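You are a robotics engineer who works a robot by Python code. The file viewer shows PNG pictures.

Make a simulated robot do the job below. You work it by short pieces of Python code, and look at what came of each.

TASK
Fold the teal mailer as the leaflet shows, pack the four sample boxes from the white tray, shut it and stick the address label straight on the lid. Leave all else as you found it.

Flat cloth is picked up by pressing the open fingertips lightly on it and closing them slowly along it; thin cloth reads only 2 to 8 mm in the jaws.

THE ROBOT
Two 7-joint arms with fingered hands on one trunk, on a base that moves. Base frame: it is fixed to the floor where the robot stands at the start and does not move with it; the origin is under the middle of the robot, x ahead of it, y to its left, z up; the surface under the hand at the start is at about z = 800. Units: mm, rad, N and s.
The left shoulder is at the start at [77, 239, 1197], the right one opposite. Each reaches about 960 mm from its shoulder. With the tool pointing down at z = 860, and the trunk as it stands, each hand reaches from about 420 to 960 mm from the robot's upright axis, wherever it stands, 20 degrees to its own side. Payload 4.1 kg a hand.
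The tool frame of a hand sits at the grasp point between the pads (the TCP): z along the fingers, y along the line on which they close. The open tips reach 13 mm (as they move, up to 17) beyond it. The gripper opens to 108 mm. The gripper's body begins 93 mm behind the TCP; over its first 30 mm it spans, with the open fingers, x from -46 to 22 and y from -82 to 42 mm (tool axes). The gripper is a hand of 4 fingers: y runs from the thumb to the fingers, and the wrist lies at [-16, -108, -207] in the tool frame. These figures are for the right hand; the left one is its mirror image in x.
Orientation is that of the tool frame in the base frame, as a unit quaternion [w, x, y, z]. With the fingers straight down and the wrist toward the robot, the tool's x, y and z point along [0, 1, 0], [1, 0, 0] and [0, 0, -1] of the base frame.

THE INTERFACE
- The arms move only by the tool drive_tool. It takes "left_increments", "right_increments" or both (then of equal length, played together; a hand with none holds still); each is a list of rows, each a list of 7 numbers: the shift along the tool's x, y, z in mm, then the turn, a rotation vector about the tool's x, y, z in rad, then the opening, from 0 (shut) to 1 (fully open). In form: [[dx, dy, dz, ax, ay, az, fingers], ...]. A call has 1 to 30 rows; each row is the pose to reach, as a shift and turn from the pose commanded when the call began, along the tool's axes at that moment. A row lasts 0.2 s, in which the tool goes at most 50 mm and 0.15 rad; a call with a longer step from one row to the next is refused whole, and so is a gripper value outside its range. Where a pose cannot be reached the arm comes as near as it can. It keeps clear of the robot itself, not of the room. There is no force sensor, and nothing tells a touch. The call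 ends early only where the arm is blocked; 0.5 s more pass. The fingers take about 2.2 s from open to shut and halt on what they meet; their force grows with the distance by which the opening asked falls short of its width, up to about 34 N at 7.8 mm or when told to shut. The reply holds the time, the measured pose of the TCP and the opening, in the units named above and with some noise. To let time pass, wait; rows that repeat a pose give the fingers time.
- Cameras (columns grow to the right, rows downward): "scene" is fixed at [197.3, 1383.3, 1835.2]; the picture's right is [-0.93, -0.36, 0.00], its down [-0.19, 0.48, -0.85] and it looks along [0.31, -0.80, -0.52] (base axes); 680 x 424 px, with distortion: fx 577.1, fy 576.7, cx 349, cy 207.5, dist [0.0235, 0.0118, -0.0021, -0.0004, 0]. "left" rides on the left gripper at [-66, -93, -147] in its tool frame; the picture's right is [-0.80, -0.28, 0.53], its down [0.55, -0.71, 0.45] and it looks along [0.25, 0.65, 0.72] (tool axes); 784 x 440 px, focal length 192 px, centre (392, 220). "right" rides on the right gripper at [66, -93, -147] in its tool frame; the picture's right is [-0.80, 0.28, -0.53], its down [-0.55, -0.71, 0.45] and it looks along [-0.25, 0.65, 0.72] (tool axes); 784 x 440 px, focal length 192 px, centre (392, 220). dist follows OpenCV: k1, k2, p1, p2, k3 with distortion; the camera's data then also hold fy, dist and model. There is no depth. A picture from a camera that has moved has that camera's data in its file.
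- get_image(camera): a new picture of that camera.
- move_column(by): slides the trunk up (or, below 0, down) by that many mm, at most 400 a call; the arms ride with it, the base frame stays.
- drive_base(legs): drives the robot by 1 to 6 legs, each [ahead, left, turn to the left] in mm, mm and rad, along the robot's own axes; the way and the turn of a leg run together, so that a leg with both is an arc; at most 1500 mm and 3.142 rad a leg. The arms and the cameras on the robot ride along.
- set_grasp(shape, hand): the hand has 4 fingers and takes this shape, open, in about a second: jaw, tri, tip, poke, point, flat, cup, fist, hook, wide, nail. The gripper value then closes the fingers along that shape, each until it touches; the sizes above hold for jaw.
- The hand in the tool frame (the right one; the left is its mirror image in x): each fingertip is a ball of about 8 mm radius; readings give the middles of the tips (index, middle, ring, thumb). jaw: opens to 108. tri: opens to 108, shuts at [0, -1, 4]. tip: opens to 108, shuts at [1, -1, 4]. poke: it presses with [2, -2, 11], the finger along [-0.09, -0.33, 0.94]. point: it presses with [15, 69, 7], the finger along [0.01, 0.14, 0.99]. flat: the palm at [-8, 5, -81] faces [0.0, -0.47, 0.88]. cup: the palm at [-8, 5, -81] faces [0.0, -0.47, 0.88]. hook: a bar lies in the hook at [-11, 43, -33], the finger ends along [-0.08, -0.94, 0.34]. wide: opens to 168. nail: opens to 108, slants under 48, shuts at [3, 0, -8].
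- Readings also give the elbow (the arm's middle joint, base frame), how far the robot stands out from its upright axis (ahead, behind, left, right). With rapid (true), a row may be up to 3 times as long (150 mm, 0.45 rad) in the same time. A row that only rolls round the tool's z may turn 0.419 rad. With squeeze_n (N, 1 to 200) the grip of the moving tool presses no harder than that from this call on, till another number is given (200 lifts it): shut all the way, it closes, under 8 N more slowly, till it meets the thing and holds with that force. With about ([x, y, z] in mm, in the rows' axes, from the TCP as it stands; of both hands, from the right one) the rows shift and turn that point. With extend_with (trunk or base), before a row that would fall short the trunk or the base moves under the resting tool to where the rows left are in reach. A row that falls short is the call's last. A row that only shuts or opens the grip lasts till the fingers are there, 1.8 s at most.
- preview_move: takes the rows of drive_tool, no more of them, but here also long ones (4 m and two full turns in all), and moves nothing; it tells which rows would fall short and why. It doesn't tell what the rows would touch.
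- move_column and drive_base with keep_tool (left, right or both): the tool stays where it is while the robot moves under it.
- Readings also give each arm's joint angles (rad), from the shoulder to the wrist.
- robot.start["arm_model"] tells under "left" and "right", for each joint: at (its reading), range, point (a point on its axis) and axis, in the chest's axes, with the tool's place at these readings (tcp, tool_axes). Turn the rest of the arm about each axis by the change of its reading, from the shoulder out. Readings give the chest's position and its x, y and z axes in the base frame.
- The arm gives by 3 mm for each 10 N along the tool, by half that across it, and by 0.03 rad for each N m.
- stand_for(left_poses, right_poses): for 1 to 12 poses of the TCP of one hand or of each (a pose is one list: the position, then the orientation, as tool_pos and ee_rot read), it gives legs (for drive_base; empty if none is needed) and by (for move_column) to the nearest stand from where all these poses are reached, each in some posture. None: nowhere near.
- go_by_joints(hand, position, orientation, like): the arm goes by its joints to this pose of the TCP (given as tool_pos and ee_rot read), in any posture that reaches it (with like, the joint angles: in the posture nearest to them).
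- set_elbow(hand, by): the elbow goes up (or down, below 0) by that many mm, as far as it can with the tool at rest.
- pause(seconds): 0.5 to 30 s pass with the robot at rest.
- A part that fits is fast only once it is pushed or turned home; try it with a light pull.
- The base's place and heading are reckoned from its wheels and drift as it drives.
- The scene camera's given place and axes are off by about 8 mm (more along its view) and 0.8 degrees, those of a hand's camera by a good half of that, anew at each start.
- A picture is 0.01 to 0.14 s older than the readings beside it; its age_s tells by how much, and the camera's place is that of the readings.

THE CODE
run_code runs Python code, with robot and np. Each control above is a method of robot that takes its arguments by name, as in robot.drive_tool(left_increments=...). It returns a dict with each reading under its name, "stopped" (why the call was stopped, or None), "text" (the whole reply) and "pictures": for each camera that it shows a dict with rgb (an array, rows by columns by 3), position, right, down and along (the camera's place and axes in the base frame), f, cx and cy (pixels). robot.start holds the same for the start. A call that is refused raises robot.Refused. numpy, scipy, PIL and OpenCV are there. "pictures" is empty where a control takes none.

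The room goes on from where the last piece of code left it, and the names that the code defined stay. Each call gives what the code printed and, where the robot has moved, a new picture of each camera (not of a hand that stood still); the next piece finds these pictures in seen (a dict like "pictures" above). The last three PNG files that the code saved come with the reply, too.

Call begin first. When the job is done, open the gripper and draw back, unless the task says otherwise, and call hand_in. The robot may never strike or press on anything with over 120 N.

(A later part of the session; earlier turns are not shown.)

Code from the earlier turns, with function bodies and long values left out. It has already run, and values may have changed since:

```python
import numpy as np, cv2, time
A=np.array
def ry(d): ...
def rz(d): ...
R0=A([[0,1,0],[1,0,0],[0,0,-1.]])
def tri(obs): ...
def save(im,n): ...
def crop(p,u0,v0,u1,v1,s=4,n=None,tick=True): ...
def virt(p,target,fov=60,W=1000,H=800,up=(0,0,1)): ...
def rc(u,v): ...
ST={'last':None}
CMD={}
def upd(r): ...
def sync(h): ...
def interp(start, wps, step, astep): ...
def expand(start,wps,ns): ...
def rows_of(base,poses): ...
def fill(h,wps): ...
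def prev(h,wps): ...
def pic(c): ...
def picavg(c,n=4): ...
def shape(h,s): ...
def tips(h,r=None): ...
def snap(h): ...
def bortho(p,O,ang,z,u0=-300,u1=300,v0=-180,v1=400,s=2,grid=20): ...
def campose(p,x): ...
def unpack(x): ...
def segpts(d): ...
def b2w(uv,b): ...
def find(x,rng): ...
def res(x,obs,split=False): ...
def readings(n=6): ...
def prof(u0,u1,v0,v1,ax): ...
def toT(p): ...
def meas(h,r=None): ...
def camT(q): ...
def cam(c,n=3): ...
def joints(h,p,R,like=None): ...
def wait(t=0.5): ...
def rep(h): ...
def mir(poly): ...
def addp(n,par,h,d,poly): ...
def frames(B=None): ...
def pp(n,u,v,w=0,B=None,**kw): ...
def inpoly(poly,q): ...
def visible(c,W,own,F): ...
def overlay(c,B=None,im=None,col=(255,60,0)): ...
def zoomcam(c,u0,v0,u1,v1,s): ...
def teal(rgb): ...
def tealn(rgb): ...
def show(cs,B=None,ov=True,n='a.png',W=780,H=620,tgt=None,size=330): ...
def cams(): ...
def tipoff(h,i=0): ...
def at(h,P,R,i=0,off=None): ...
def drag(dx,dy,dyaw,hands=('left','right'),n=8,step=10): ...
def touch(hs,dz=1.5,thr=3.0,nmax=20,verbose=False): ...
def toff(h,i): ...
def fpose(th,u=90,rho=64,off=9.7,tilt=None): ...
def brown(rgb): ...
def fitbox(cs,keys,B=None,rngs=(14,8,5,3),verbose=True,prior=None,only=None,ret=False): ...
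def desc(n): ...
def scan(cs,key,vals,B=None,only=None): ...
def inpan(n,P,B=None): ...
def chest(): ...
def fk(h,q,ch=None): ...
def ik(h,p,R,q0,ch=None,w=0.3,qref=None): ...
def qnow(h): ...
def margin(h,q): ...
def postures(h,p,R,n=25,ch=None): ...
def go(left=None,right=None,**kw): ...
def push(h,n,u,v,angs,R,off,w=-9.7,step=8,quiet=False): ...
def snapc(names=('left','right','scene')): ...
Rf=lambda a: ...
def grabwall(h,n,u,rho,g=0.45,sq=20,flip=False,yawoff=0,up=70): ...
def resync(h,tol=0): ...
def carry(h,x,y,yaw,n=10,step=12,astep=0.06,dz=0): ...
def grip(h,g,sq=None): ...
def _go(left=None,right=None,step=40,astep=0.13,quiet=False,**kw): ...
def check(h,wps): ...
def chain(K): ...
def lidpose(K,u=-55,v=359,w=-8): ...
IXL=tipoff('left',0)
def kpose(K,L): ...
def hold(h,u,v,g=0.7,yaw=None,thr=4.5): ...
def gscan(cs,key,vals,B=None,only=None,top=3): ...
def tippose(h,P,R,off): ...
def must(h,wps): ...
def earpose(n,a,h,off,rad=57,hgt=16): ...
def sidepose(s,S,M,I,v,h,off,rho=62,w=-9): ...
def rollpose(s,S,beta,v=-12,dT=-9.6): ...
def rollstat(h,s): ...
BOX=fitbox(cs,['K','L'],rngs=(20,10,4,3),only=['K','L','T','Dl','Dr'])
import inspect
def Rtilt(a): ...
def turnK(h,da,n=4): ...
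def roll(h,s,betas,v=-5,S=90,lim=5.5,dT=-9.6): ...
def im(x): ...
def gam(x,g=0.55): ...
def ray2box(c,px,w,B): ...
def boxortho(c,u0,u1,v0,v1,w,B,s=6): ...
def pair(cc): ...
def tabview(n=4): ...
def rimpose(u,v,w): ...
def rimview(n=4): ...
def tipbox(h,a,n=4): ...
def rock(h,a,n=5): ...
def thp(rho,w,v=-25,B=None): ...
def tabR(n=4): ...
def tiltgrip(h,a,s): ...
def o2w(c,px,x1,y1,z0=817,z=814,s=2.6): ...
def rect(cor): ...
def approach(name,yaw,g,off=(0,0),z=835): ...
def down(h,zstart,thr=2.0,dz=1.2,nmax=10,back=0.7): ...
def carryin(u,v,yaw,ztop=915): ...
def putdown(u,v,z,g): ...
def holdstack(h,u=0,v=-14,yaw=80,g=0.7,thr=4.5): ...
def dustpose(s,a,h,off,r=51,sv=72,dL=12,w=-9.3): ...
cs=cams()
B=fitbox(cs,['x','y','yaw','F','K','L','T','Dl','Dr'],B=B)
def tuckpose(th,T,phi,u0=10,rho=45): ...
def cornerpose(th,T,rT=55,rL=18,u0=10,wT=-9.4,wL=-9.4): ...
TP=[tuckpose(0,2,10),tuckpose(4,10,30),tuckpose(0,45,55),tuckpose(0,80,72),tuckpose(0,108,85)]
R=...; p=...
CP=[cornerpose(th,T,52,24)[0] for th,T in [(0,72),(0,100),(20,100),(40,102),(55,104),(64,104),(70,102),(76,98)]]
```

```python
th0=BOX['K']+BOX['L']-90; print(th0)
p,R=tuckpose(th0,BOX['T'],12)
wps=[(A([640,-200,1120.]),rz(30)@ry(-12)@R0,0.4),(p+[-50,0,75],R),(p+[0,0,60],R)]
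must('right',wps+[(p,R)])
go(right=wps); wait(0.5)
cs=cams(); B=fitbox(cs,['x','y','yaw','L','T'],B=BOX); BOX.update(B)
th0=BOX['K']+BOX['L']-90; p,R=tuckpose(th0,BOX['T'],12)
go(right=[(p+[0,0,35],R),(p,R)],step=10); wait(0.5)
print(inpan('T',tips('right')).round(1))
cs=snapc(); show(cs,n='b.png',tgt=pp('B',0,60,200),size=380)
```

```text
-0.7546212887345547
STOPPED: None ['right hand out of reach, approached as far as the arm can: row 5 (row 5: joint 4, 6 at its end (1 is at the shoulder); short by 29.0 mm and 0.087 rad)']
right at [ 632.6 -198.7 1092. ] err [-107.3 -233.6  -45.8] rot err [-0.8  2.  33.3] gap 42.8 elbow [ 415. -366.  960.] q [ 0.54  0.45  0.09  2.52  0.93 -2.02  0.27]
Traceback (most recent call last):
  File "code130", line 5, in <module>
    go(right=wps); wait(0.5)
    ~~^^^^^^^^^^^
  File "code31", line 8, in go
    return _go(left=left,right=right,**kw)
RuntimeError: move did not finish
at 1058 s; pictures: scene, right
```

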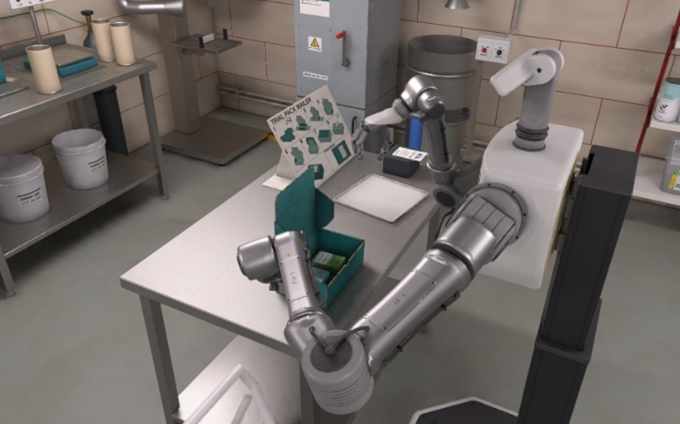

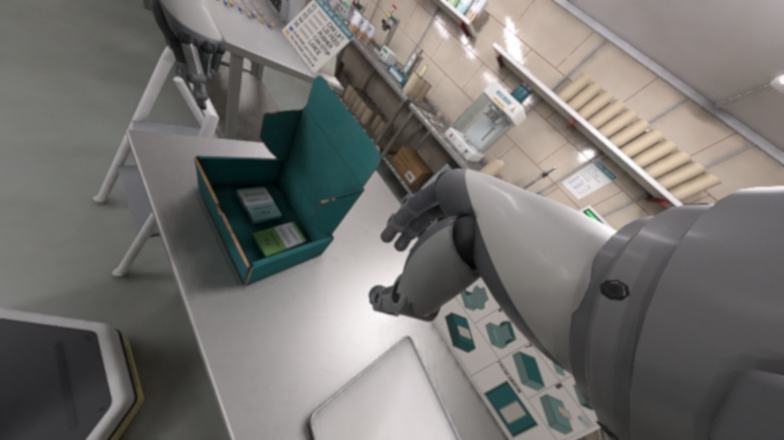

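```python
resync('right')
print([ (j['range']) for j in robot.start['arm_model']['right']['joints']] if 'joints' in robot.start['arm_model']['right'] else robot.start['arm_model']['right'].keys())
for (p,R) in [(TP[0][0]+[0,0,60],TP[0][1]),TP[2],TP[4],CP[0][:2],CP[1][:2],CP[3][:2],CP[5][:2],CP[7][:2]]:
    ps=postures('right',p,R)
    print(p.round(0),len(ps))
    for e in ps[:3]: print('   ',[np.round(x,2).tolist() for x in e])
```

```text
dict_keys(['at', 'range', 'point', 'axis', 'slides', 'tcp', 'tool_axes'])
[ 738.   35. 1138.] 17
    [0.7, [1.88, 0.75, -1.5, 1.78, -2.02, 1.3, -1.61], [547.34, -301.84, 1409.42]]
    [0.4, [1.56, 0.69, -1.06, 1.8, -2.23, 1.61, -1.8], [572.65, -316.14, 1300.64]]
    [0.24, [1.39, 0.62, -1.11, 2.1, 0.74, -1.77, 1.57], [575.55, -313.34, 1230.3]]
[ 705.   34. 1063.] 15
    [0.48, [0.37, 0.08, -0.85, 2.02, -0.95, -1.18, 0.95], [344.04, -211.07, 883.26]]
    [0.48, [0.5, 0.22, -0.98, 2.04, -0.89, -1.35, 1.1], [393.38, -254.59, 910.83]]
    [0.47, [0.55, 0.26, -1.02, 2.04, -0.87, -1.4, 1.15], [409.22, -266.55, 922.65]]
[ 693.   34. 1015.] 17
    [0.75, [0.46, 0.35, -1.11, 1.67, -1.62, -1.26, 1.82], [376.22, -302.83, 910.46]]
    [0.73, [0.47, 0.35, -1.14, 1.67, -1.6, -1.28, 1.82], [382.47, -304.95, 914.59]]
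    [0.63, [0.27, 0.23, -0.87, 1.67, -1.84, -0.99, 1.87], [312.09, -270.52, 875.56]]
[ 724.   35. 1032.] 12
    [0.63, [1.74, 0.52, -1.74, 1.07, -1.1, 1.36, -2.37], [582.74, -238.85, 1329.54]]
    [0.44, [1.55, 0.5, -1.36, 1.05, -1.44, 1.57, -2.31], [588.2, -251.17, 1269.86]]
    [0.33, [1.47, 0.47, -1.16, 1.05, -1.61, 1.68, -2.31], [588.19, -250.49, 1238.37]]
[ 720.   34. 1021.] 12
    [0.83, [1.75, 0.63, -1.66, 1.43, -1.52, 1.17, -2.0], [573.71, -276.26, 1348.04]]
    [0.65, [1.59, 0.62, -1.4, 1.43, -1.7, 1.36, -2.01], [579.89, -290.9, 1294.3]]
    [0.51, [1.47, 0.59, -1.2, 1.43, -1.83, 1.5, -2.04], [581.14, -294.3, 1252.1]]
[635.  32. 974.] 18
    [0.36, [1.83, 0.45, -1.82, 2.16, -2.47, 1.56, -0.86], [577.87, -204.45, 1357.36]]
    [0.31, [0.3, -0.09, -0.81, 2.15, -0.59, -1.68, 0.63], [313.94, -148.8, 877.79]]
    [0.3, [0.33, -0.05, -0.84, 2.16, -0.56, -1.71, 0.69], [326.82, -163.28, 880.02]]
[606.  32. 923.] 18
    [0.5, [0.11, 0.2, -1.07, 2.01, -1.11, -1.22, 1.19], [244.87, -261.94, 858.22]]
    [0.49, [0.16, 0.23, -1.12, 2.02, -1.09, -1.28, 1.22], [264.14, -273.26, 863.21]]
    [0.49, [0.17, 0.24, -1.13, 2.02, -1.08, -1.29, 1.23], [266.97, -274.8, 864.03]]
[598.  32. 895.] 16
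    [0.62, [0.14, 0.29, -1.17, 1.89, -1.3, -1.22, 1.47], [254.69, -295.08, 865.5]]
    [0.62, [0.16, 0.3, -1.18, 1.89, -1.29, -1.24, 1.48], [260.62, -297.59, 867.16]]
    [0.6, [-0.0, 0.2, -1.02, 1.88, -1.39, -1.03, 1.42], [199.82, -265.62, 854.5]]
at 1058 s; pictures: none, as the robot has not moved
```

```python
print(robot.start['arm_model']['right']['range'])
poses=[(TP[0][0]+[0,0,50],TP[0][1]),TP[0],TP[1],TP[2],TP[4]]+[c[:2] for c in CP[:2]+CP[2:6]]
for dz in (0,100,190):
    print('dz',dz)
    for (p,R) in poses:
        ps=[e for e in postures('right',p-[0,0,dz],R) if e[1][5]<0]
        print('  ',p.round(0),[np.round(x,2).tolist() for x in ps[0]] if ps else None)
```

```text
[[-1.15192, 2.96706], [-0.40143, 2.56563], [-2.56563, 2.56563], [0.03491, 2.51327], [-2.86234, 2.86234], [-2.00713, 2.00713], [-3.00197, 3.00197]]
dz 0
   [ 738.   35. 1128.] [0.28, [1.42, 0.65, -1.17, 2.11, 0.75, -1.73, 1.61], [574.59, -318.31, 1240.39]]
   [ 738.   35. 1078.] [0.32, [1.35, 0.63, -1.24, 2.1, 0.65, -1.68, 1.64], [571.44, -321.26, 1209.9]]
   [ 717.   34. 1076.] [0.29, [0.57, -0.11, -0.65, 2.06, -0.53, -1.64, 0.59], [401.89, -132.75, 923.74]]
   [ 705.   34. 1063.] [0.48, [0.37, 0.08, -0.85, 2.02, -0.95, -1.18, 0.95], [344.04, -211.07, 883.26]]
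   [ 693.   34. 1015.] [0.75, [0.46, 0.35, -1.11, 1.67, -1.62, -1.26, 1.82], [376.22, -302.83, 910.46]]
   [ 724.   35. 1032.] [0.3, [1.44, 0.5, -1.13, 1.49, 1.56, -1.7, 1.24], [586.17, -263.37, 1230.79]]
   [ 720.   34. 1021.] [0.45, [1.42, 0.61, -1.24, 1.84, 1.25, -1.55, 1.48], [577.98, -305.09, 1233.79]]
   [ 673.   33. 1005.] [0.22, [1.18, 0.57, -1.2, 2.18, 0.7, -1.79, 1.66], [558.39, -319.41, 1143.3]]
   [635.  32. 974.] [0.31, [0.3, -0.09, -0.81, 2.15, -0.59, -1.68, 0.63], [313.94, -148.8, 877.79]]
   [615.  32. 943.] [0.41, [0.09, 0.05, -0.96, 2.1, -0.91, -1.29, 0.88], [238.7, -206.87, 854.49]]
   [606.  32. 923.] [0.5, [0.11, 0.2, -1.07, 2.01, -1.11, -1.22, 1.19], [244.87, -261.94, 858.22]]
dz 100
   [ 738.   35. 1128.] [0.32, [1.21, 0.58, -1.24, 2.07, 0.5, -1.69, 1.59], [561.29, -318.34, 1152.35]]
   [ 738.   35. 1078.] [0.35, [1.08, 0.53, -1.23, 2.02, 0.36, -1.66, 1.54], [544.19, -314.98, 1100.39]]
   [ 717.   34. 1076.] [0.51, [0.47, 0.11, -0.84, 1.98, -0.53, -1.48, 0.9], [380.01, -215.51, 900.67]]
   [ 705.   34. 1063.] [0.65, [0.36, 0.25, -1.02, 1.85, -1.08, -1.17, 1.35], [342.57, -274.32, 887.75]]
   [ 693.   34. 1015.] [0.65, [0.42, 0.31, -1.19, 1.38, -1.73, -1.36, 2.08], [362.98, -289.62, 900.22]]
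   [ 724.   35. 1032.] [0.52, [1.39, 0.47, -1.34, 1.45, 1.53, -1.49, 1.22], [584.0, -259.94, 1203.0]]
   [ 720.   34. 1021.] [0.52, [1.24, 0.54, -1.29, 1.78, 1.05, -1.49, 1.46], [567.62, -301.16, 1158.35]]
   [ 673.   33. 1005.] [0.31, [0.97, 0.5, -1.26, 2.07, 0.44, -1.7, 1.57], [522.55, -317.93, 1059.18]]
   [635.  32. 974.] [0.5, [0.25, 0.12, -0.96, 2.02, -0.57, -1.49, 0.96], [299.99, -230.99, 867.81]]
   [615.  32. 943.] [0.62, [0.22, 0.29, -1.18, 1.9, -0.93, -1.32, 1.36], [284.7, -291.14, 871.21]]
   [606.  32. 923.] [0.72, [0.19, 0.32, -1.23, 1.77, -1.17, -1.25, 1.58], [272.87, -302.6, 870.91]]
dz 190
   [ 738.   35. 1128.] [0.37, [0.92, 0.45, -1.16, 1.95, 0.21, -1.64, 1.42], [515.72, -304.0, 1040.95]]
   [ 738.   35. 1078.] [0.46, [0.52, 0.09, -0.77, 1.79, -0.2, -1.55, 0.89], [400.86, -207.88, 912.94]]
   [ 717.   34. 1076.] [0.65, [0.45, 0.25, -1.01, 1.84, -0.56, -1.35, 1.2], [373.97, -267.03, 901.58]]
   [ 705.   34. 1063.] [0.68, [0.33, 0.28, -1.09, 1.63, -1.22, -1.13, 1.65], [329.86, -286.31, 884.81]]
   [ 693.   34. 1015.] [0.59, [0.36, 0.19, -1.12, 1.05, -1.91, -1.4, 2.34], [337.26, -250.07, 882.22]]
   [ 724.   35. 1032.] [0.56, [1.23, 0.38, -1.32, 1.34, 1.37, -1.44, 1.16], [570.31, -245.5, 1133.8]]
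   [ 720.   34. 1021.] [0.49, [0.99, 0.41, -1.18, 1.64, 0.79, -1.52, 1.32], [530.77, -282.84, 1056.76]]
   [ 673.   33. 1005.] [0.42, [0.73, 0.4, -1.21, 1.89, 0.19, -1.58, 1.42], [462.93, -303.38, 975.69]]
   [635.  32. 974.] [0.6, [0.37, 0.32, -1.22, 1.84, -0.53, -1.41, 1.38], [342.56, -296.87, 892.38]]
   [615.  32. 943.] [0.72, [0.24, 0.32, -1.27, 1.65, -1.0, -1.24, 1.65], [291.34, -301.36, 875.3]]
   [606.  32. 923.] [0.72, [0.25, 0.32, -1.35, 1.49, -1.21, -1.28, 1.89], [293.31, -300.39, 875.62]]
at 1058 s; pictures: none, as the robot has not moved
```

```python
upd(robot.move_column(by=150)); resync('left'); resync('right'); rep('left'); rep('right')
go(left=[(pp('B',-270,-20,130),rz(-80)@ry(-15)@R0)],quiet=True)
p,R=tuckpose(th0,BOX['T'],12)
joints('right',p+[-20,-60,110],R,like=[1.0,0.5,-1.2,2.0,0.3,-1.65,1.5]); resync('right'); rep('right')
go(right=[(p+[0,0,60],R,0.4)],step=20); wait(0.5)
cs=cams(); B=fitbox(cs,['x','y','yaw','L','T'],B=BOX); BOX.update(B)
th0=BOX['K']+BOX['L']-90; p,R=tuckpose(th0,BOX['T'],12)
show(cs,n='b.png',tgt=pp('B',0,60,200),size=380)
print(check('right',[(p,R)]+TP[1:]))
```

```text
left at [ 605.4  313.9 1078. ] err [0. 0. 0.] rot err [0. 0. 0.] gap 103.8 elbow [ 304.  615. 1288.] q [ 0.41  1.27 -0.48  2.21  1.62 -1.07 -0.51]
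right at [ 634.2 -200.2 1242.5] err [0. 0. 0.] rot err [0. 0. 0.] gap 43.5 elbow [ 417. -362. 1110.] q [ 0.54  0.45  0.09  2.52  0.93 -2.02  0.28]
right at [ 719.1  -25.5 1187.3] err [-0.8 -0.4 -0.5] rot err [ 0.2 -0.  -0.2] gap 43.1 elbow [ 540. -385. 1332.] q [ 1.22  0.77 -1.29  2.26  0.5  -1.65  1.67]
right at [ 719.1  -25.5 1187.3] err [0. 0. 0.] rot err [0. 0. 0.] gap 43.1 elbow [ 540. -385. 1332.] q [ 1.22  0.77 -1.29  2.26  0.5  -1.65  1.67]
right at [ 739.7   35.2 1138.1] err [-0.2  0.2  0.3] rot err [-0.1  0.2  0.3] gap 43.1 elbow [ 557. -326. 1301.] q [ 1.21  0.6  -1.37  2.06  0.42 -1.61  1.68]
fit n 966 good 759 med 0.6 x=661.2(0.2) y=43.5(0.2) yaw=1.7(0.1) L=2.2(0.2) T=1.2(0.6)
every row is in reach
at 1066 s; pictures: scene, right, left, b.png
```

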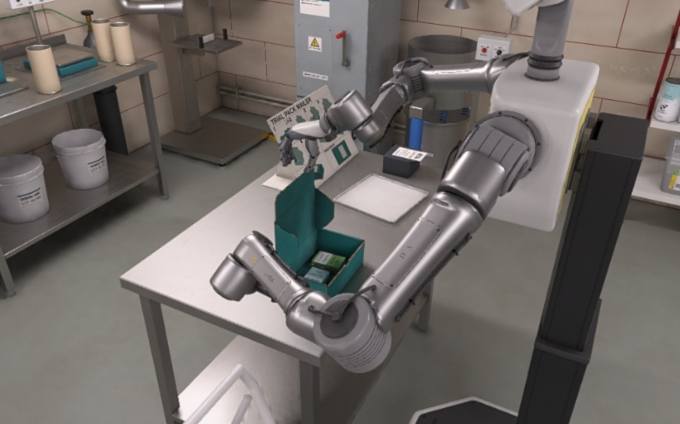

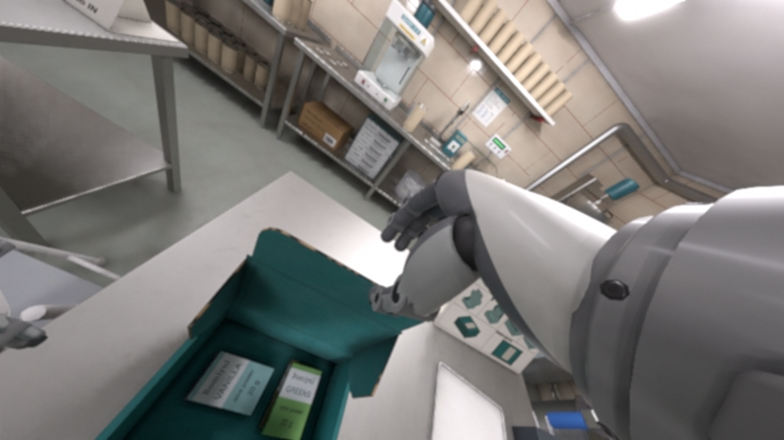

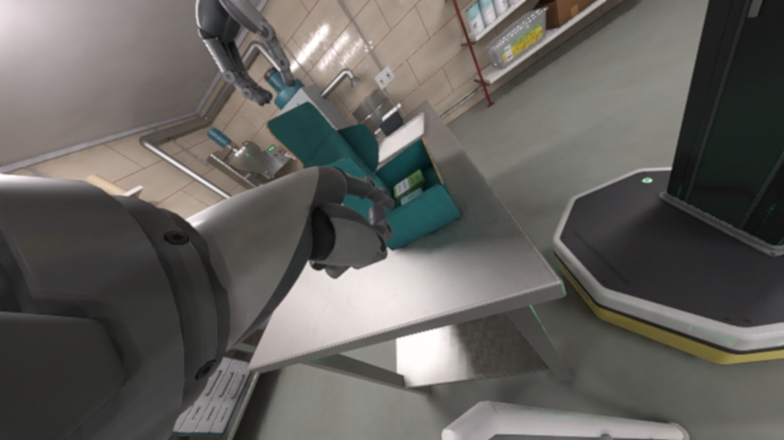

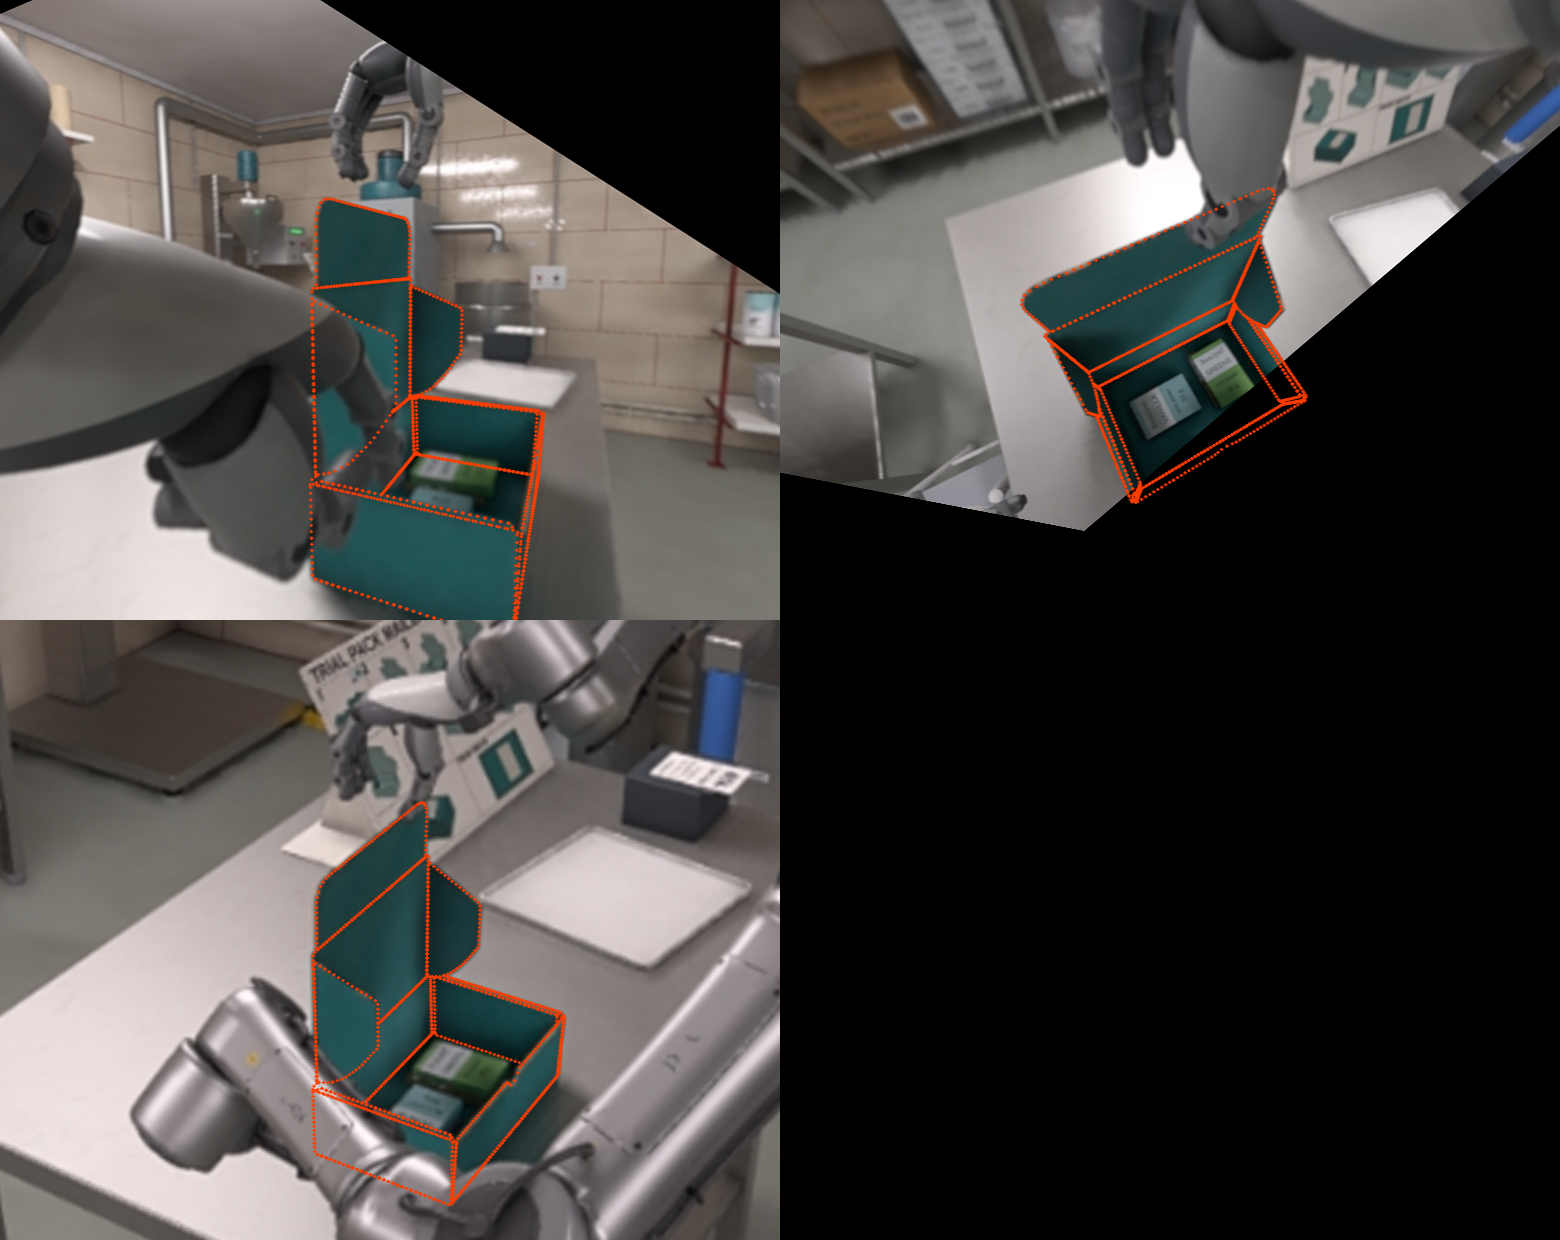

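```python
shape('right','tri'); grip('right',0.35)
U0=0
p,R=tuckpose(th0,BOX['T'],12,u0=U0)
go(right=[(p+[0,0,35],R),(p,R)],step=10); wait(0.5)
print(inpan('T',tips('right')).round(1))
grip('right',0.08); grip('right',0.0,25)
def look(th,T,keys=('x','y','yaw','L','T'),n='b.png',tgt=None,size=380,ov=True):
    cs=cams(); B=dict(BOX,L=90+th-BOX['K'],T=T)
    B=gscan(cs,'L',np.arange(B['L']-14,B['L']+15,1.0),B=B,only=['L','Dl','Dr'],top=2)
    B=gscan(cs,'T',np.arange(T-24,T+25,2.0),B=B,top=2)
    B=fitbox(cs,list(keys),B=B); print('theta',round(B['K']+B['L']-90,1))
    show(cs,B=B,n=n,tgt=pp('B',0,30,150) if tgt is None else tgt,size=size,ov=ov); return B,cs
for th,T,phi in [(3,4,20),(6,8,30),(7,16,40),(6,26,48),(6,36,54)]:
    go(right=[tuckpose(th,T,phi,u0=U0)],step=4,astep=0.05,quiet=True); e=meas('right')[0]-CMD['right'][0]; print(th,T,e.round(1),ST['last']['right_finger_gap'],ST['last']['right_joint angles'])
    if np.linalg.norm(e)>11: break
B,cs=look(th,T); print(inpan('T',tips('right'),B).round(1))
```

```text
right tri [[10.0, 58.8, 4.8], [-9.4, 61.0, 3.6], [-26.5, -8.9, -55.9], [-6.9, -59.3, 3.4]] None
right gap 38.7 [[8.9, 25.8, 3.7], [-9.4, 27.5, 4.2], [-26.6, -7.1, -59.9], [-1.8, -28.2, 3.2]]
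right at [ 737.9   46.1 1075.7] err [-0.3  0.4 -2.1] rot err [-0.1  0.2  0. ] gap 38.7 elbow [ 553. -313. 1267.] q [ 1.15  0.54 -1.46  1.97  0.31 -1.54  1.73]
[[ -9.3 351.  -25. ]
 [  9.  350.8 -26.8]
 [ 26.1 407.5  19. ]
 [  1.4 341.6  28.1]]
right gap 8.7 [[9.4, 12.3, 4.0], [-9.2, 12.4, 4.3], [-26.8, -7.9, -58.8], [-0.2, -13.6, 2.8]]
right gap 0.0 [[10.8, 4.9, 3.9], [-8.9, 6.6, 3.9], [-27.3, -4.2, -70.8], [0.3, -7.1, 1.9]]
3 4 [-0.4  0.7 -0.3] 0.0 [1.112, 0.536, -1.522, 2.021, 0.108, -1.606, 1.787]
6 8 [ 2.  -1.2  2.4] 0.0 [1.077, 0.517, -1.623, 2.021, -0.134, -1.67, 1.859]
7 16 [-0.4 -1.4  0.3] 0.0 [1.047, 0.489, -1.724, 1.979, -0.358, -1.738, 1.922]
6 26 [ 0.3 -0.4  0.5] 0.0 [1.021, 0.464, -1.785, 1.911, -0.52, -1.77, 1.963]
6 36 [ 0.5 -1.3  0.2] 0.0 [0.991, 0.438, -1.826, 1.848, -0.644, -1.808, 1.993]
L gscan [(10.203623575306338, 14.57), (20.203623575306338, 5.56)]
T gscan [(28.0, 12.44), (60.0, 2.76)]
fit n 870 good 679 med 0.6 x=675.0(0.2) y=42.8(0.2) yaw=2.6(0.1) L=17.8(0.2) T=13.7(0.6)
theta 15.6
[[ -3.9 347.6  -7.7]
 [ 10.2 348.5  -7.6]
 [ 27.  412.2  32.8]
 [ -0.3 344.9   5.2]]
at 1083 s; pictures: scene, right, b.png
```

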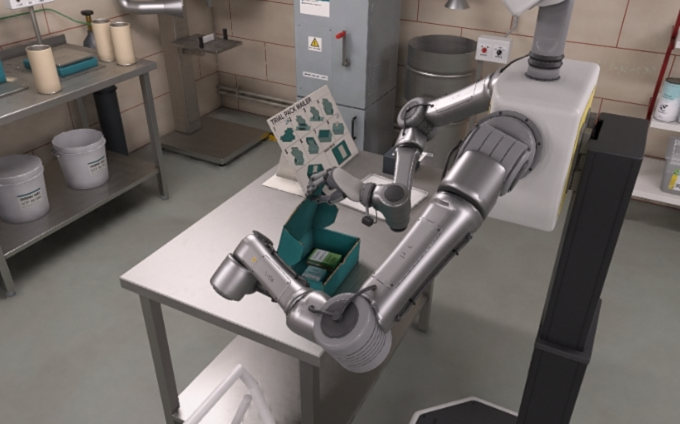

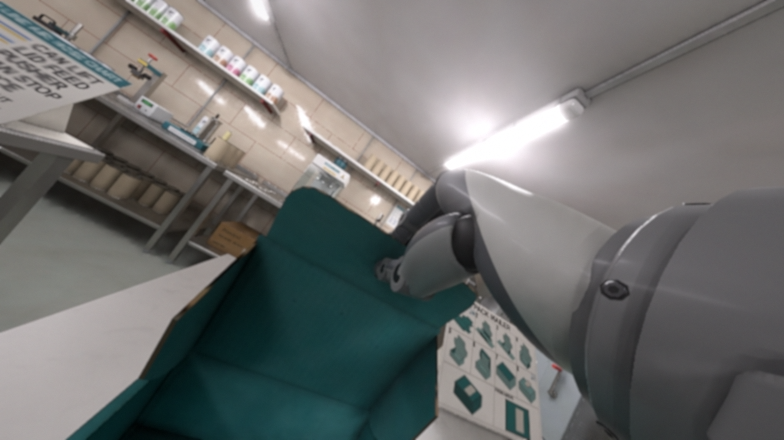

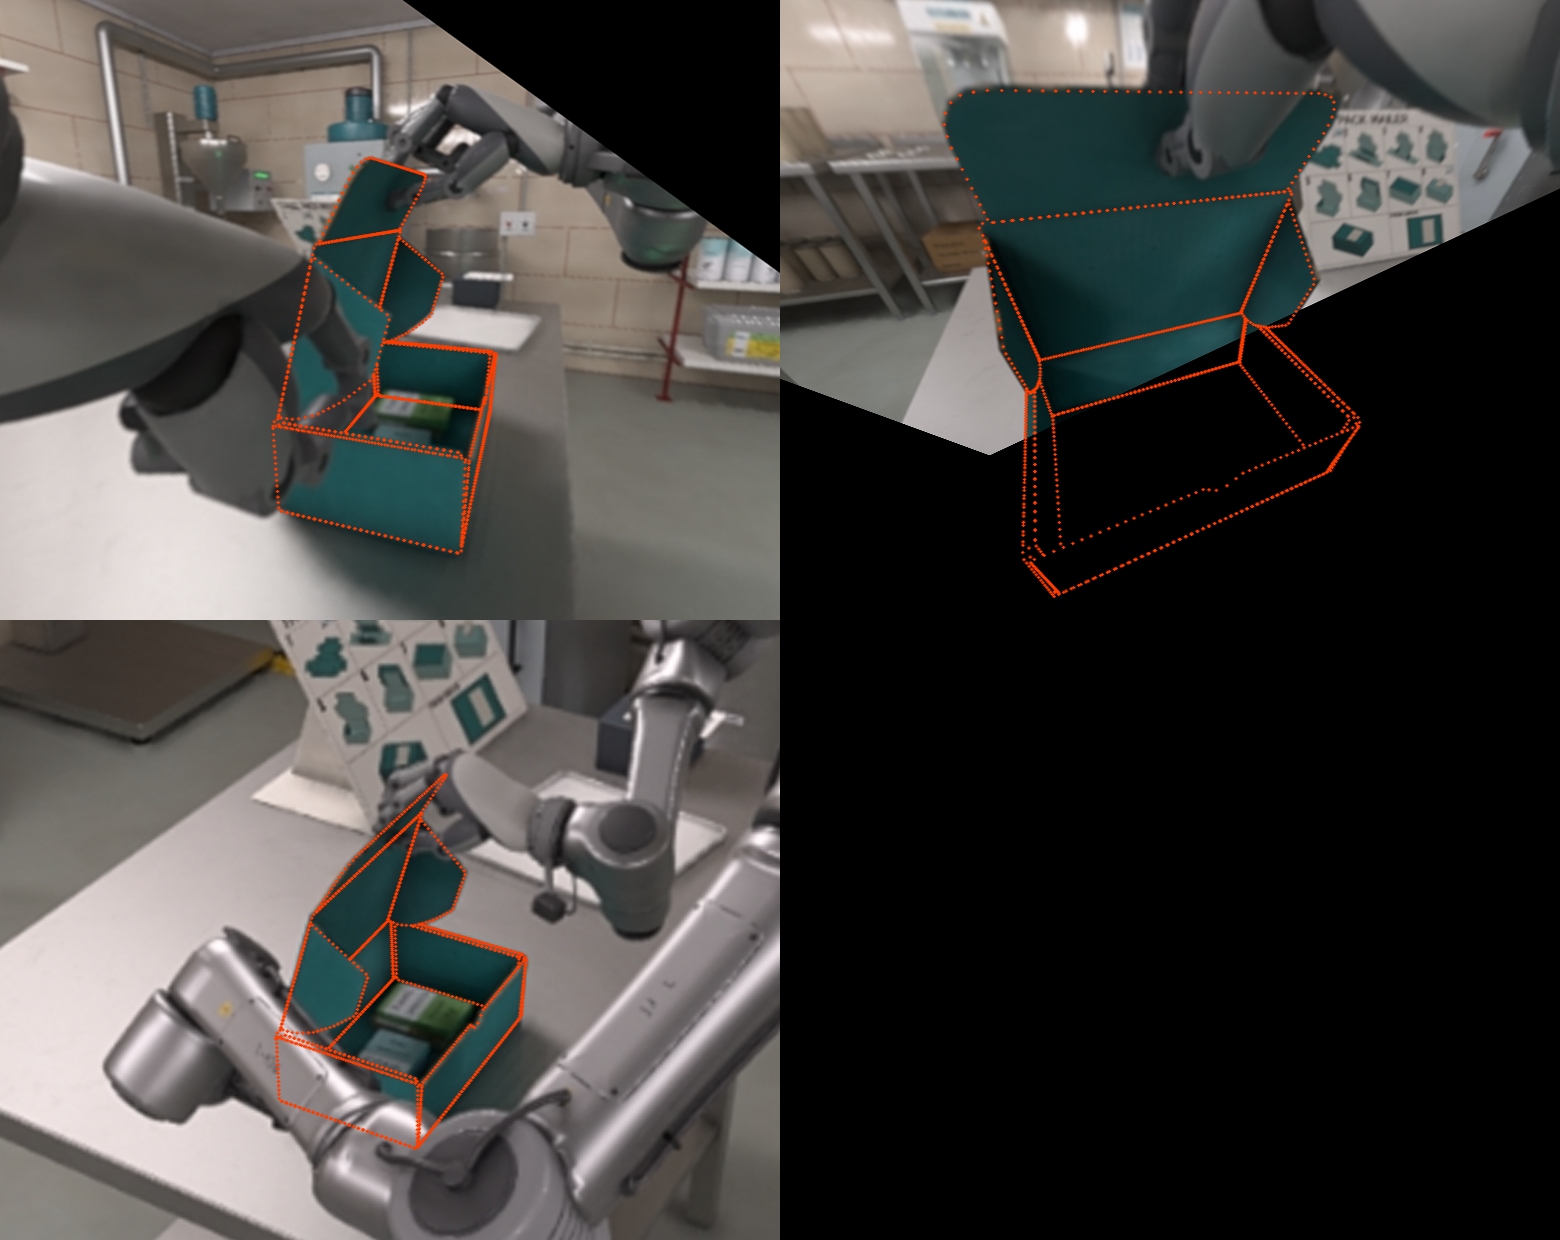

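```python
BOX.update(B)
Rb=rz(BOX['yaw']-102)@ry(-22)@R0
def backpose(u,dv,w=52): return tippose('left',pp('B',u,75.8+2+1.4+8+dv,w),Rb,IXL)
wps=[(pp('B',-290,90,120),Rb),backpose(-150,30,70),backpose(-10,22),backpose(-10,1)]
must('left',wps)
go(left=wps[:3],step=25); wait(0.5); resync('left')
print(inpan('B',tips('left')).round(1)[0])
e=meas('left')[0]-backpose(-10,22)[0]
go(left=[(backpose(-10,1)[0]-e*[1,1,0],Rb)],step=6); wait(0.5)
print(inpan('B',tips('left')).round(1)[0])
B,cs=look(15,14)
```

```text
Traceback (most recent call last):
  File "code135", line 5, in <module>
    must('left',wps)
    ~~~~^^^^^^^^^^^^
  File "code55", line 4, in must
    if 'every row' not in t: raise RuntimeError(t)
                             ^^^^^^^^^^^^^^^^^^^^^
RuntimeError: left hand would fall short: row 2, 3, 4 (row 2: the arm is stretched; short by 106.0 mm and 0.0 rad; the last pose is in reach with the trunk moved by -200.0 mm; with extend_with the robot looks for a place from which the rows are in reach)
at 1083 s; pictures: scene
```

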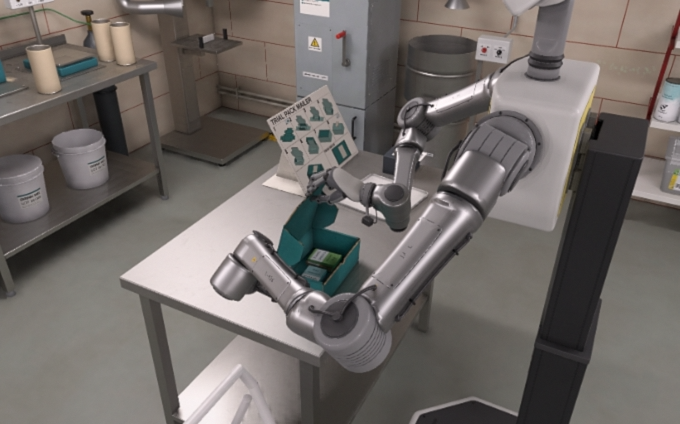

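```python
Rb=rz(BOX['yaw']-94)@ry(-4)@R0
wps=[(pp('B',-290,60,130),rz(-88)@ry(-5)@R0),backpose(-160,22,75),backpose(-10,20),backpose(-10,1)]
must('left',wps)
go(left=wps[:3],step=25); wait(0.5)
print(inpan('B',tips('left')).round(1)[0])
e=meas('left')[0]-CMD['left'][0]
go(left=[(backpose(-10,1)[0]-e*[1,1,0],Rb)],step=6); wait(0.5)
print(inpan('B',tips('left')).round(1)[0])
B,cs=look(15,14)
```

```text
left at [800.4 124.9 850.3] err [1.9 0.8 1.6] rot err [ 0.1 -0.   0.2] gap 103.8 elbow [ 502.  334. 1169.] q [ 0.86  0.36 -0.78  0.89  1.55 -1.13 -1.31]
[-11.5 109.3  53. ]
left at [779.1 122.  849.6] err [0.5 0.9 0.9] rot err [ 0.1 -0.1  0.3] gap 0.0 elbow [ 485.  359. 1158.] q [ 0.8   0.42 -0.82  1.05  1.54 -1.09 -1.21]
[-7.  87.8 52.5]
L gscan [(20.203623575306338, 14.5)]
T gscan [(8.0, 9.07), (36.0, 1.79)]
fit n 554 good 395 med 0.71 x=676.5(0.2) y=42.5(0.1) yaw=1.2(0.1) L=18.8(0.1) T=11.3(0.6)
theta 16.6
at 1090 s; pictures: scene, left, b.png
```

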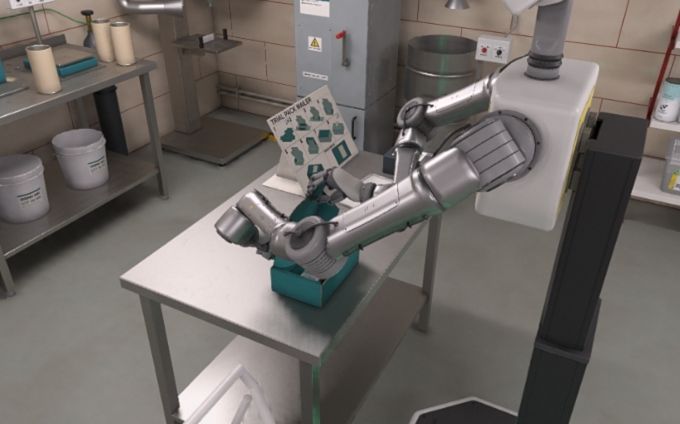

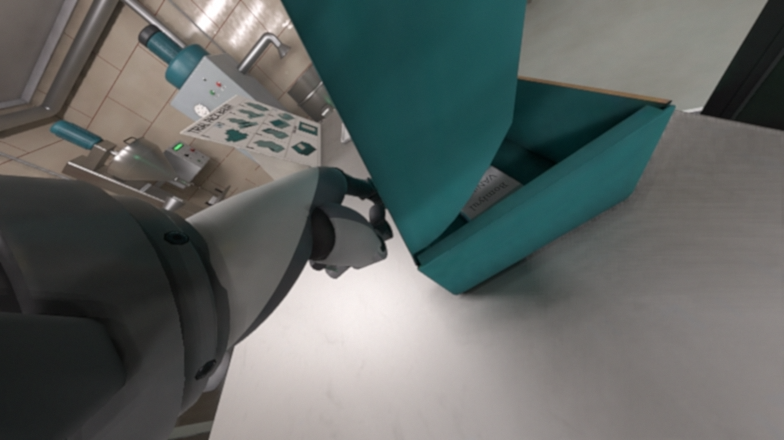

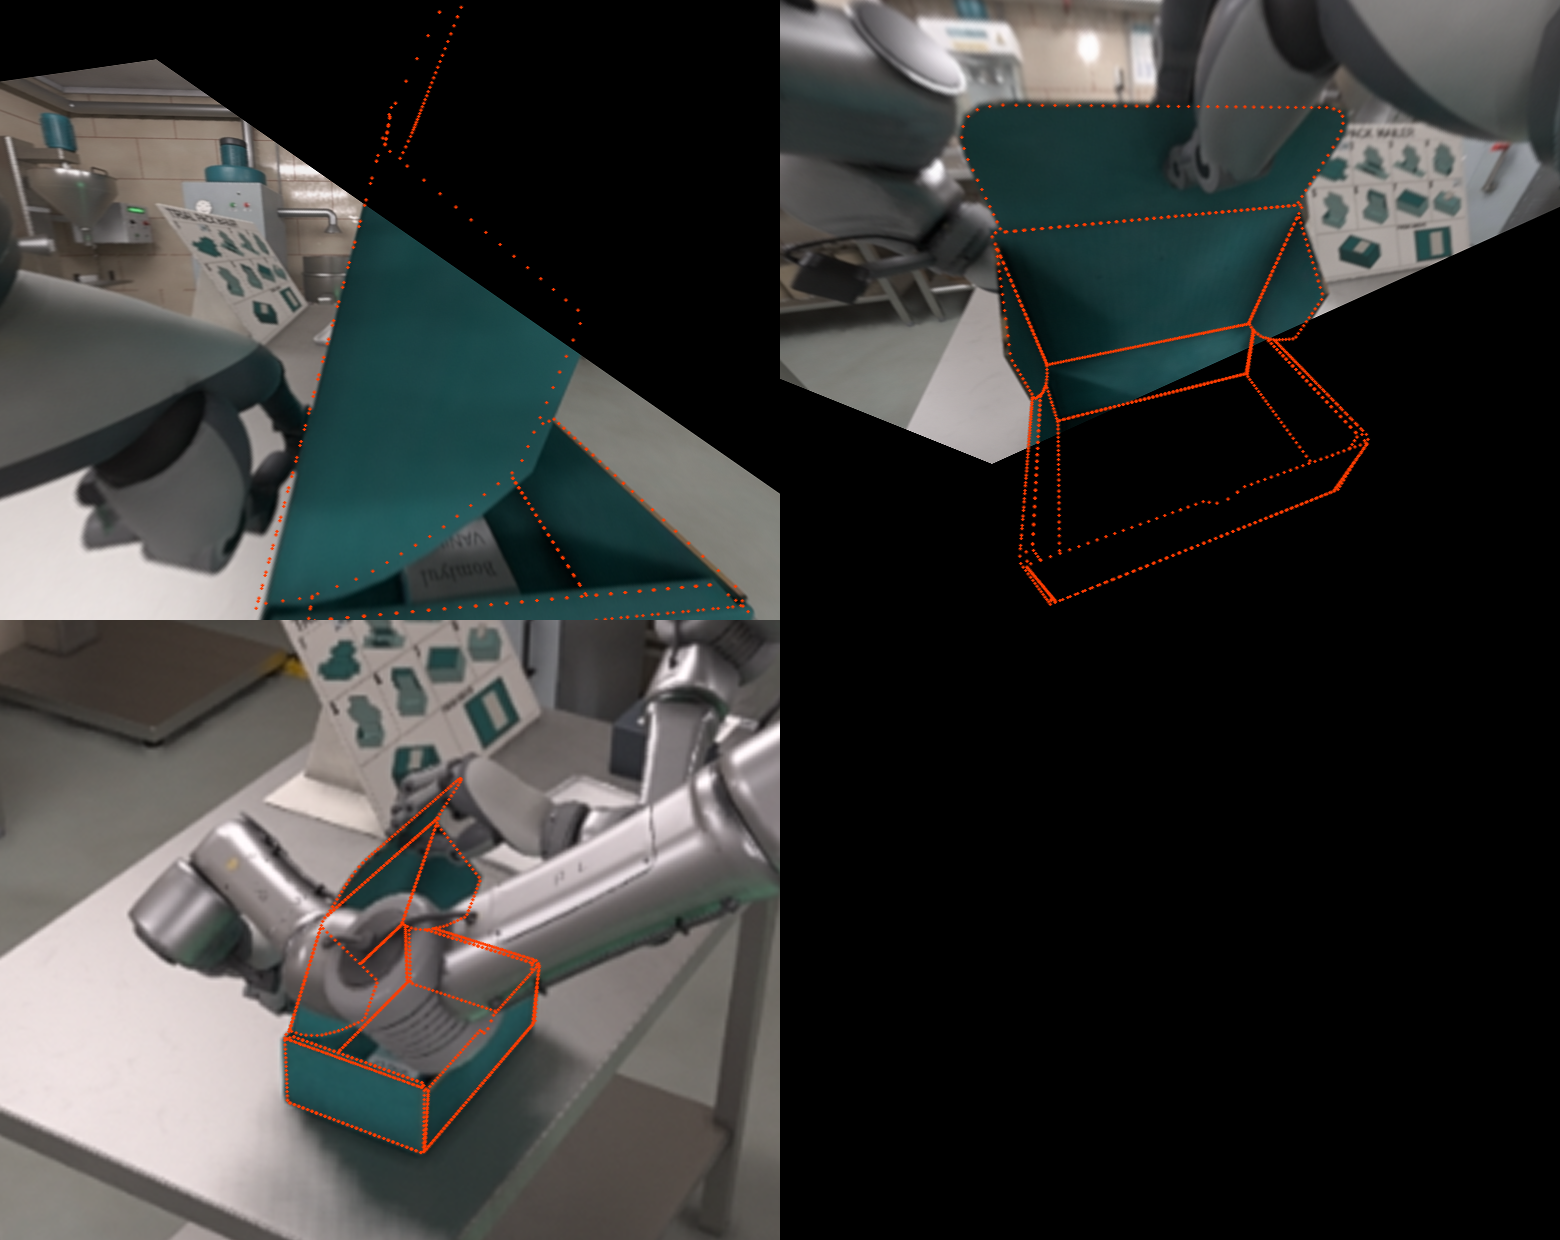

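```python
BOX.update(x=676.3,y=42.6,yaw=1.7)
upd(robot.set_elbow(hand='right',by=-130)); rep('right')
for th,T,phi in [(14,20,53),(12,30,57),(10,42,62),(9,54,67)]:
    go(right=[tuckpose(th,T,phi,u0=U0)],step=4,astep=0.05,quiet=True); e=meas('right')[0]-CMD['right'][0]; print(th,T,e.round(1),ST['last']['right_joint angles'],ST['last']['right_elbow'])
    if np.linalg.norm(e)>11: break
B,cs=look(th,T); print(inpan('T',tips('right'),B).round(1))
```

```text
right at [ 691.1   42.8 1062.8] err [ 0.1 -1.6 -1.1] rot err [0.1 0.  0.1] gap 1.4 elbow [ 378. -299. 1058.] q [ 0.47  0.34 -1.25  1.78 -1.05 -1.34  1.57]
14 20 [ 1.3 -1.4  0.5] [0.471, 0.346, -1.241, 1.794, -1.026, -1.344, 1.553] [408.0, -145.7, 1062.0]
12 30 [-0.9 -1.6 -0. ] [0.466, 0.349, -1.257, 1.749, -1.117, -1.333, 1.628] [405.7, -145.8, 1058.9]
10 42 [-1.   0.1  2.5] [0.466, 0.353, -1.279, 1.682, -1.23, -1.333, 1.721] [398.6, -143.1, 1058.8]
9 54 [-2.1 -1.9  4.5] [0.468, 0.351, -1.3, 1.606, -1.34, -1.353, 1.822] [404.5, -147.3, 1058.7]
L gscan [(18.203623575306338, 10.79), (0.203623575306338, 2.73)]
T gscan [(30.0, 8.26), (72.0, 5.12)]
fit n 546 good 368 med 0.68 x=677.8(0.2) y=43.6(0.1) yaw=0.8(0.1) L=16.5(0.1) T=32.5(0.4)
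theta 14.3
[[ -7.5 345.1  -6.6]
 [ 13.  346.   -6.1]
 [ 31.4 412.1  30.7]
 [  0.6 343.7   7.3]]
at 1095 s; pictures: scene, right, b.png
```

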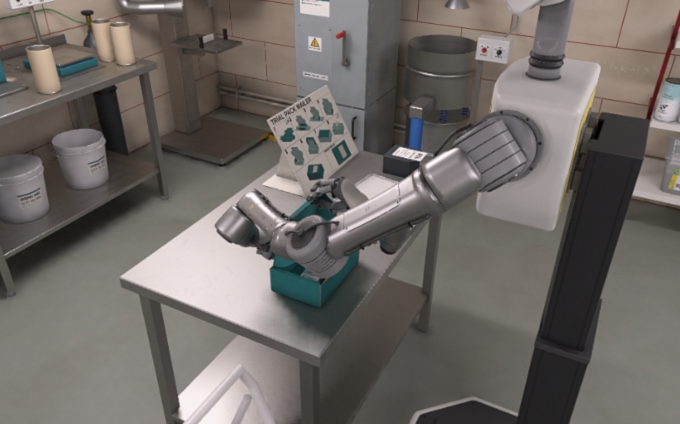

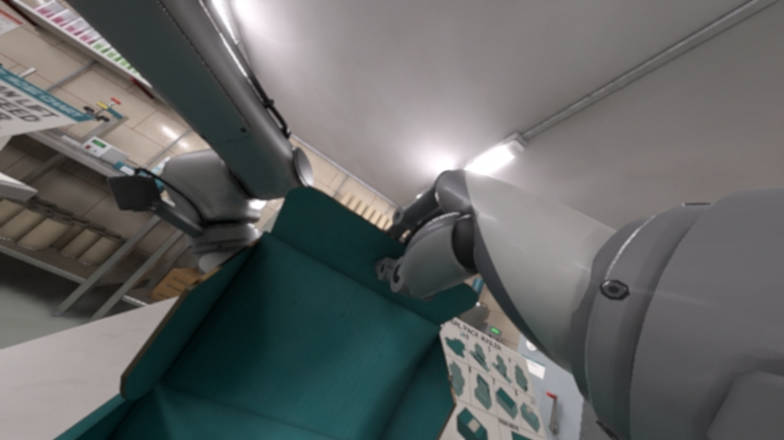

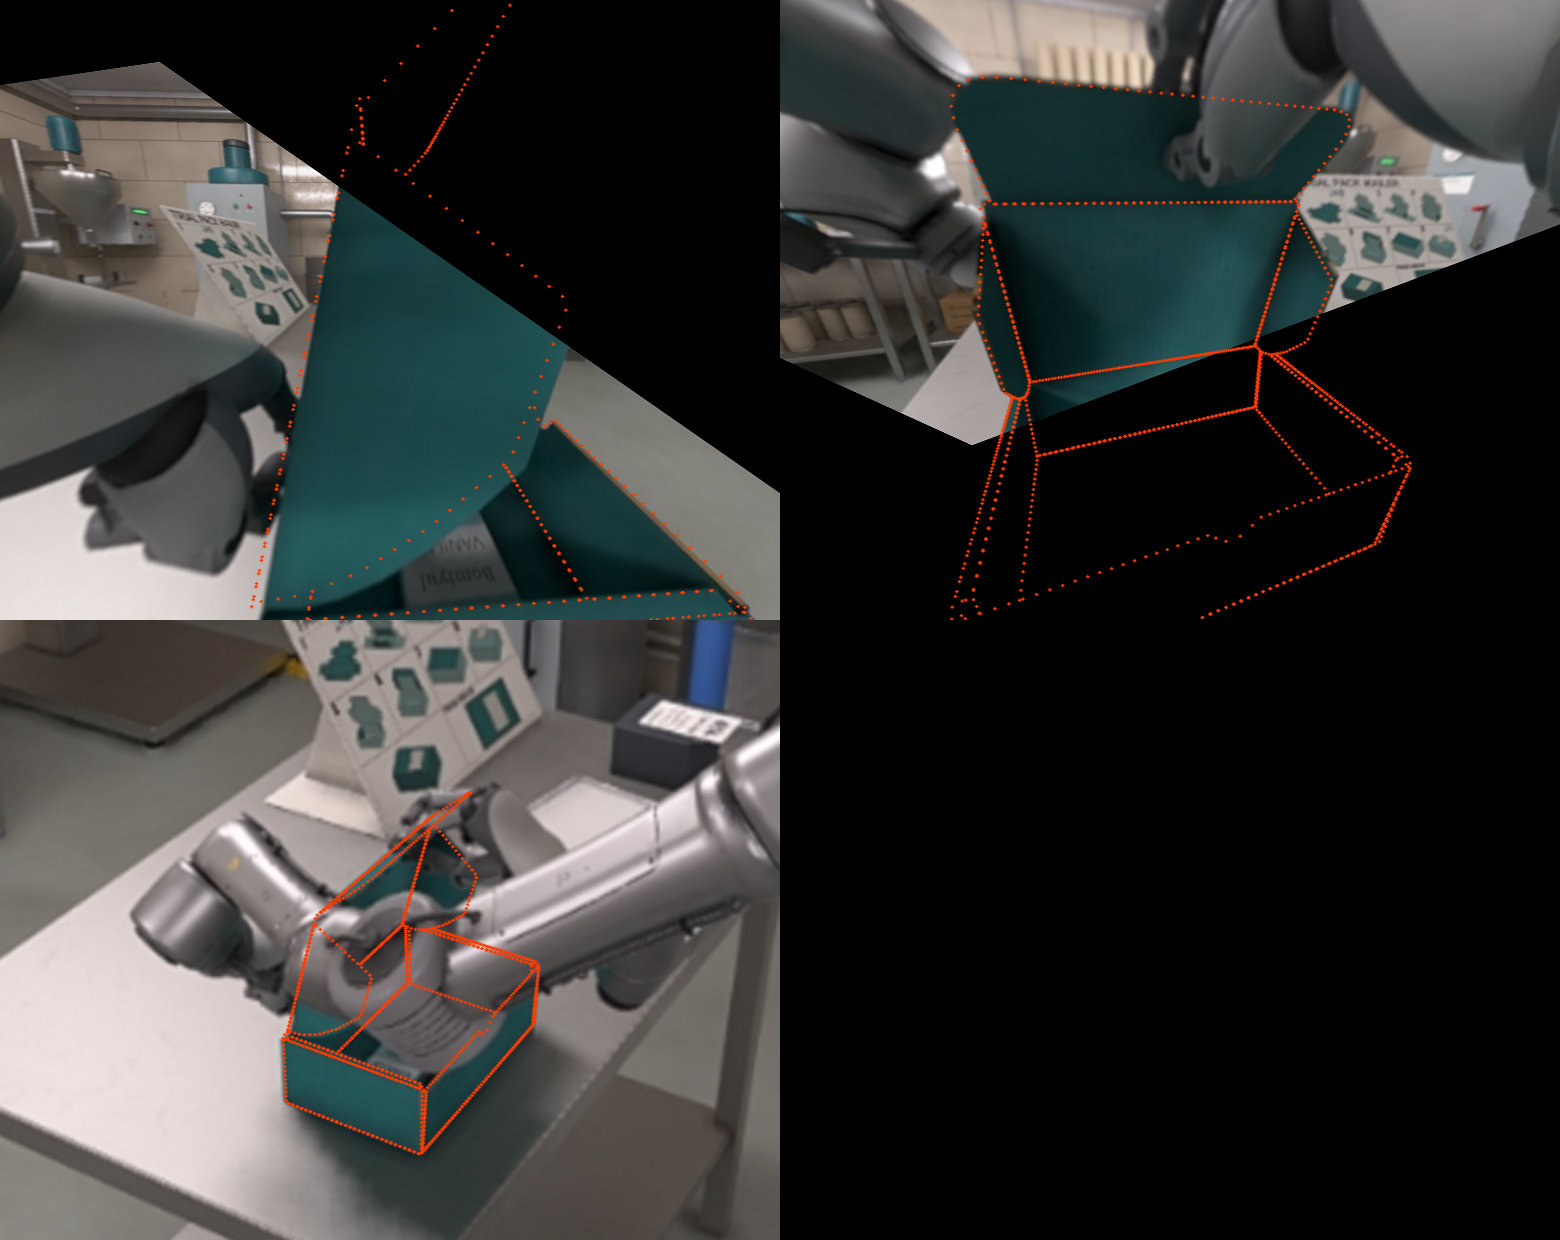

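```python
BOX.update(x=677,y=43,yaw=1.3)
for th,T,phi in [(8,58,70),(7,68,73),(6,78,76),(5,88,78),(5,97,80)]:
    go(right=[tuckpose(th,T,phi,u0=U0,rho=43)],step=4,astep=0.05,quiet=True); e=meas('right')[0]-CMD['right'][0]; print(th,T,e.round(1),ST['last']['right_joint angles'],ST['last']['right_elbow'])
    if np.linalg.norm(e)>11: break
B,cs=look(th+3,T-8); print(inpan('T',tips('right'),B).round(1))
```

```text
8 58 [-0.9 -0.2  4.2] [0.476, 0.34, -1.306, 1.543, -1.398, -1.37, 1.89] [406.8, -145.1, 1060.1]
7 68 [ 0.7 -1.7  3.9] [0.48, 0.328, -1.316, 1.477, -1.456, -1.396, 1.955] [408.6, -136.7, 1059.0]
6 78 [-0.5 -0.2  3.4] [0.489, 0.318, -1.328, 1.41, -1.51, -1.419, 2.011] [409.6, -132.0, 1059.6]
5 88 [-0.9 -0.8  3.4] [0.494, 0.304, -1.337, 1.351, -1.546, -1.443, 2.063] [412.6, -130.0, 1059.8]
5 97 [ 0.5 -1.1  4.9] [0.499, 0.288, -1.34, 1.29, -1.58, -1.468, 2.112] [413.1, -124.5, 1058.6]
L gscan [(9.203623575306338, 9.59), (19.203623575306338, 5.36)]
T gscan [(89.0, 6.86), (105.0, 5.07)]
fit n 573 good 362 med 0.7 x=677.6(0.2) y=43.3(0.1) yaw=0.2(0.1) L=8.2(0.1) T=89.6(0.2)
theta 6.0
[[ -9.4 341.5  -5.4]
 [  8.3 342.4  -6.2]
 [ 29.5 415.8 -14.8]
 [  0.4 346.1   7.8]]
at 1100 s; pictures: scene, right, b.png
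```

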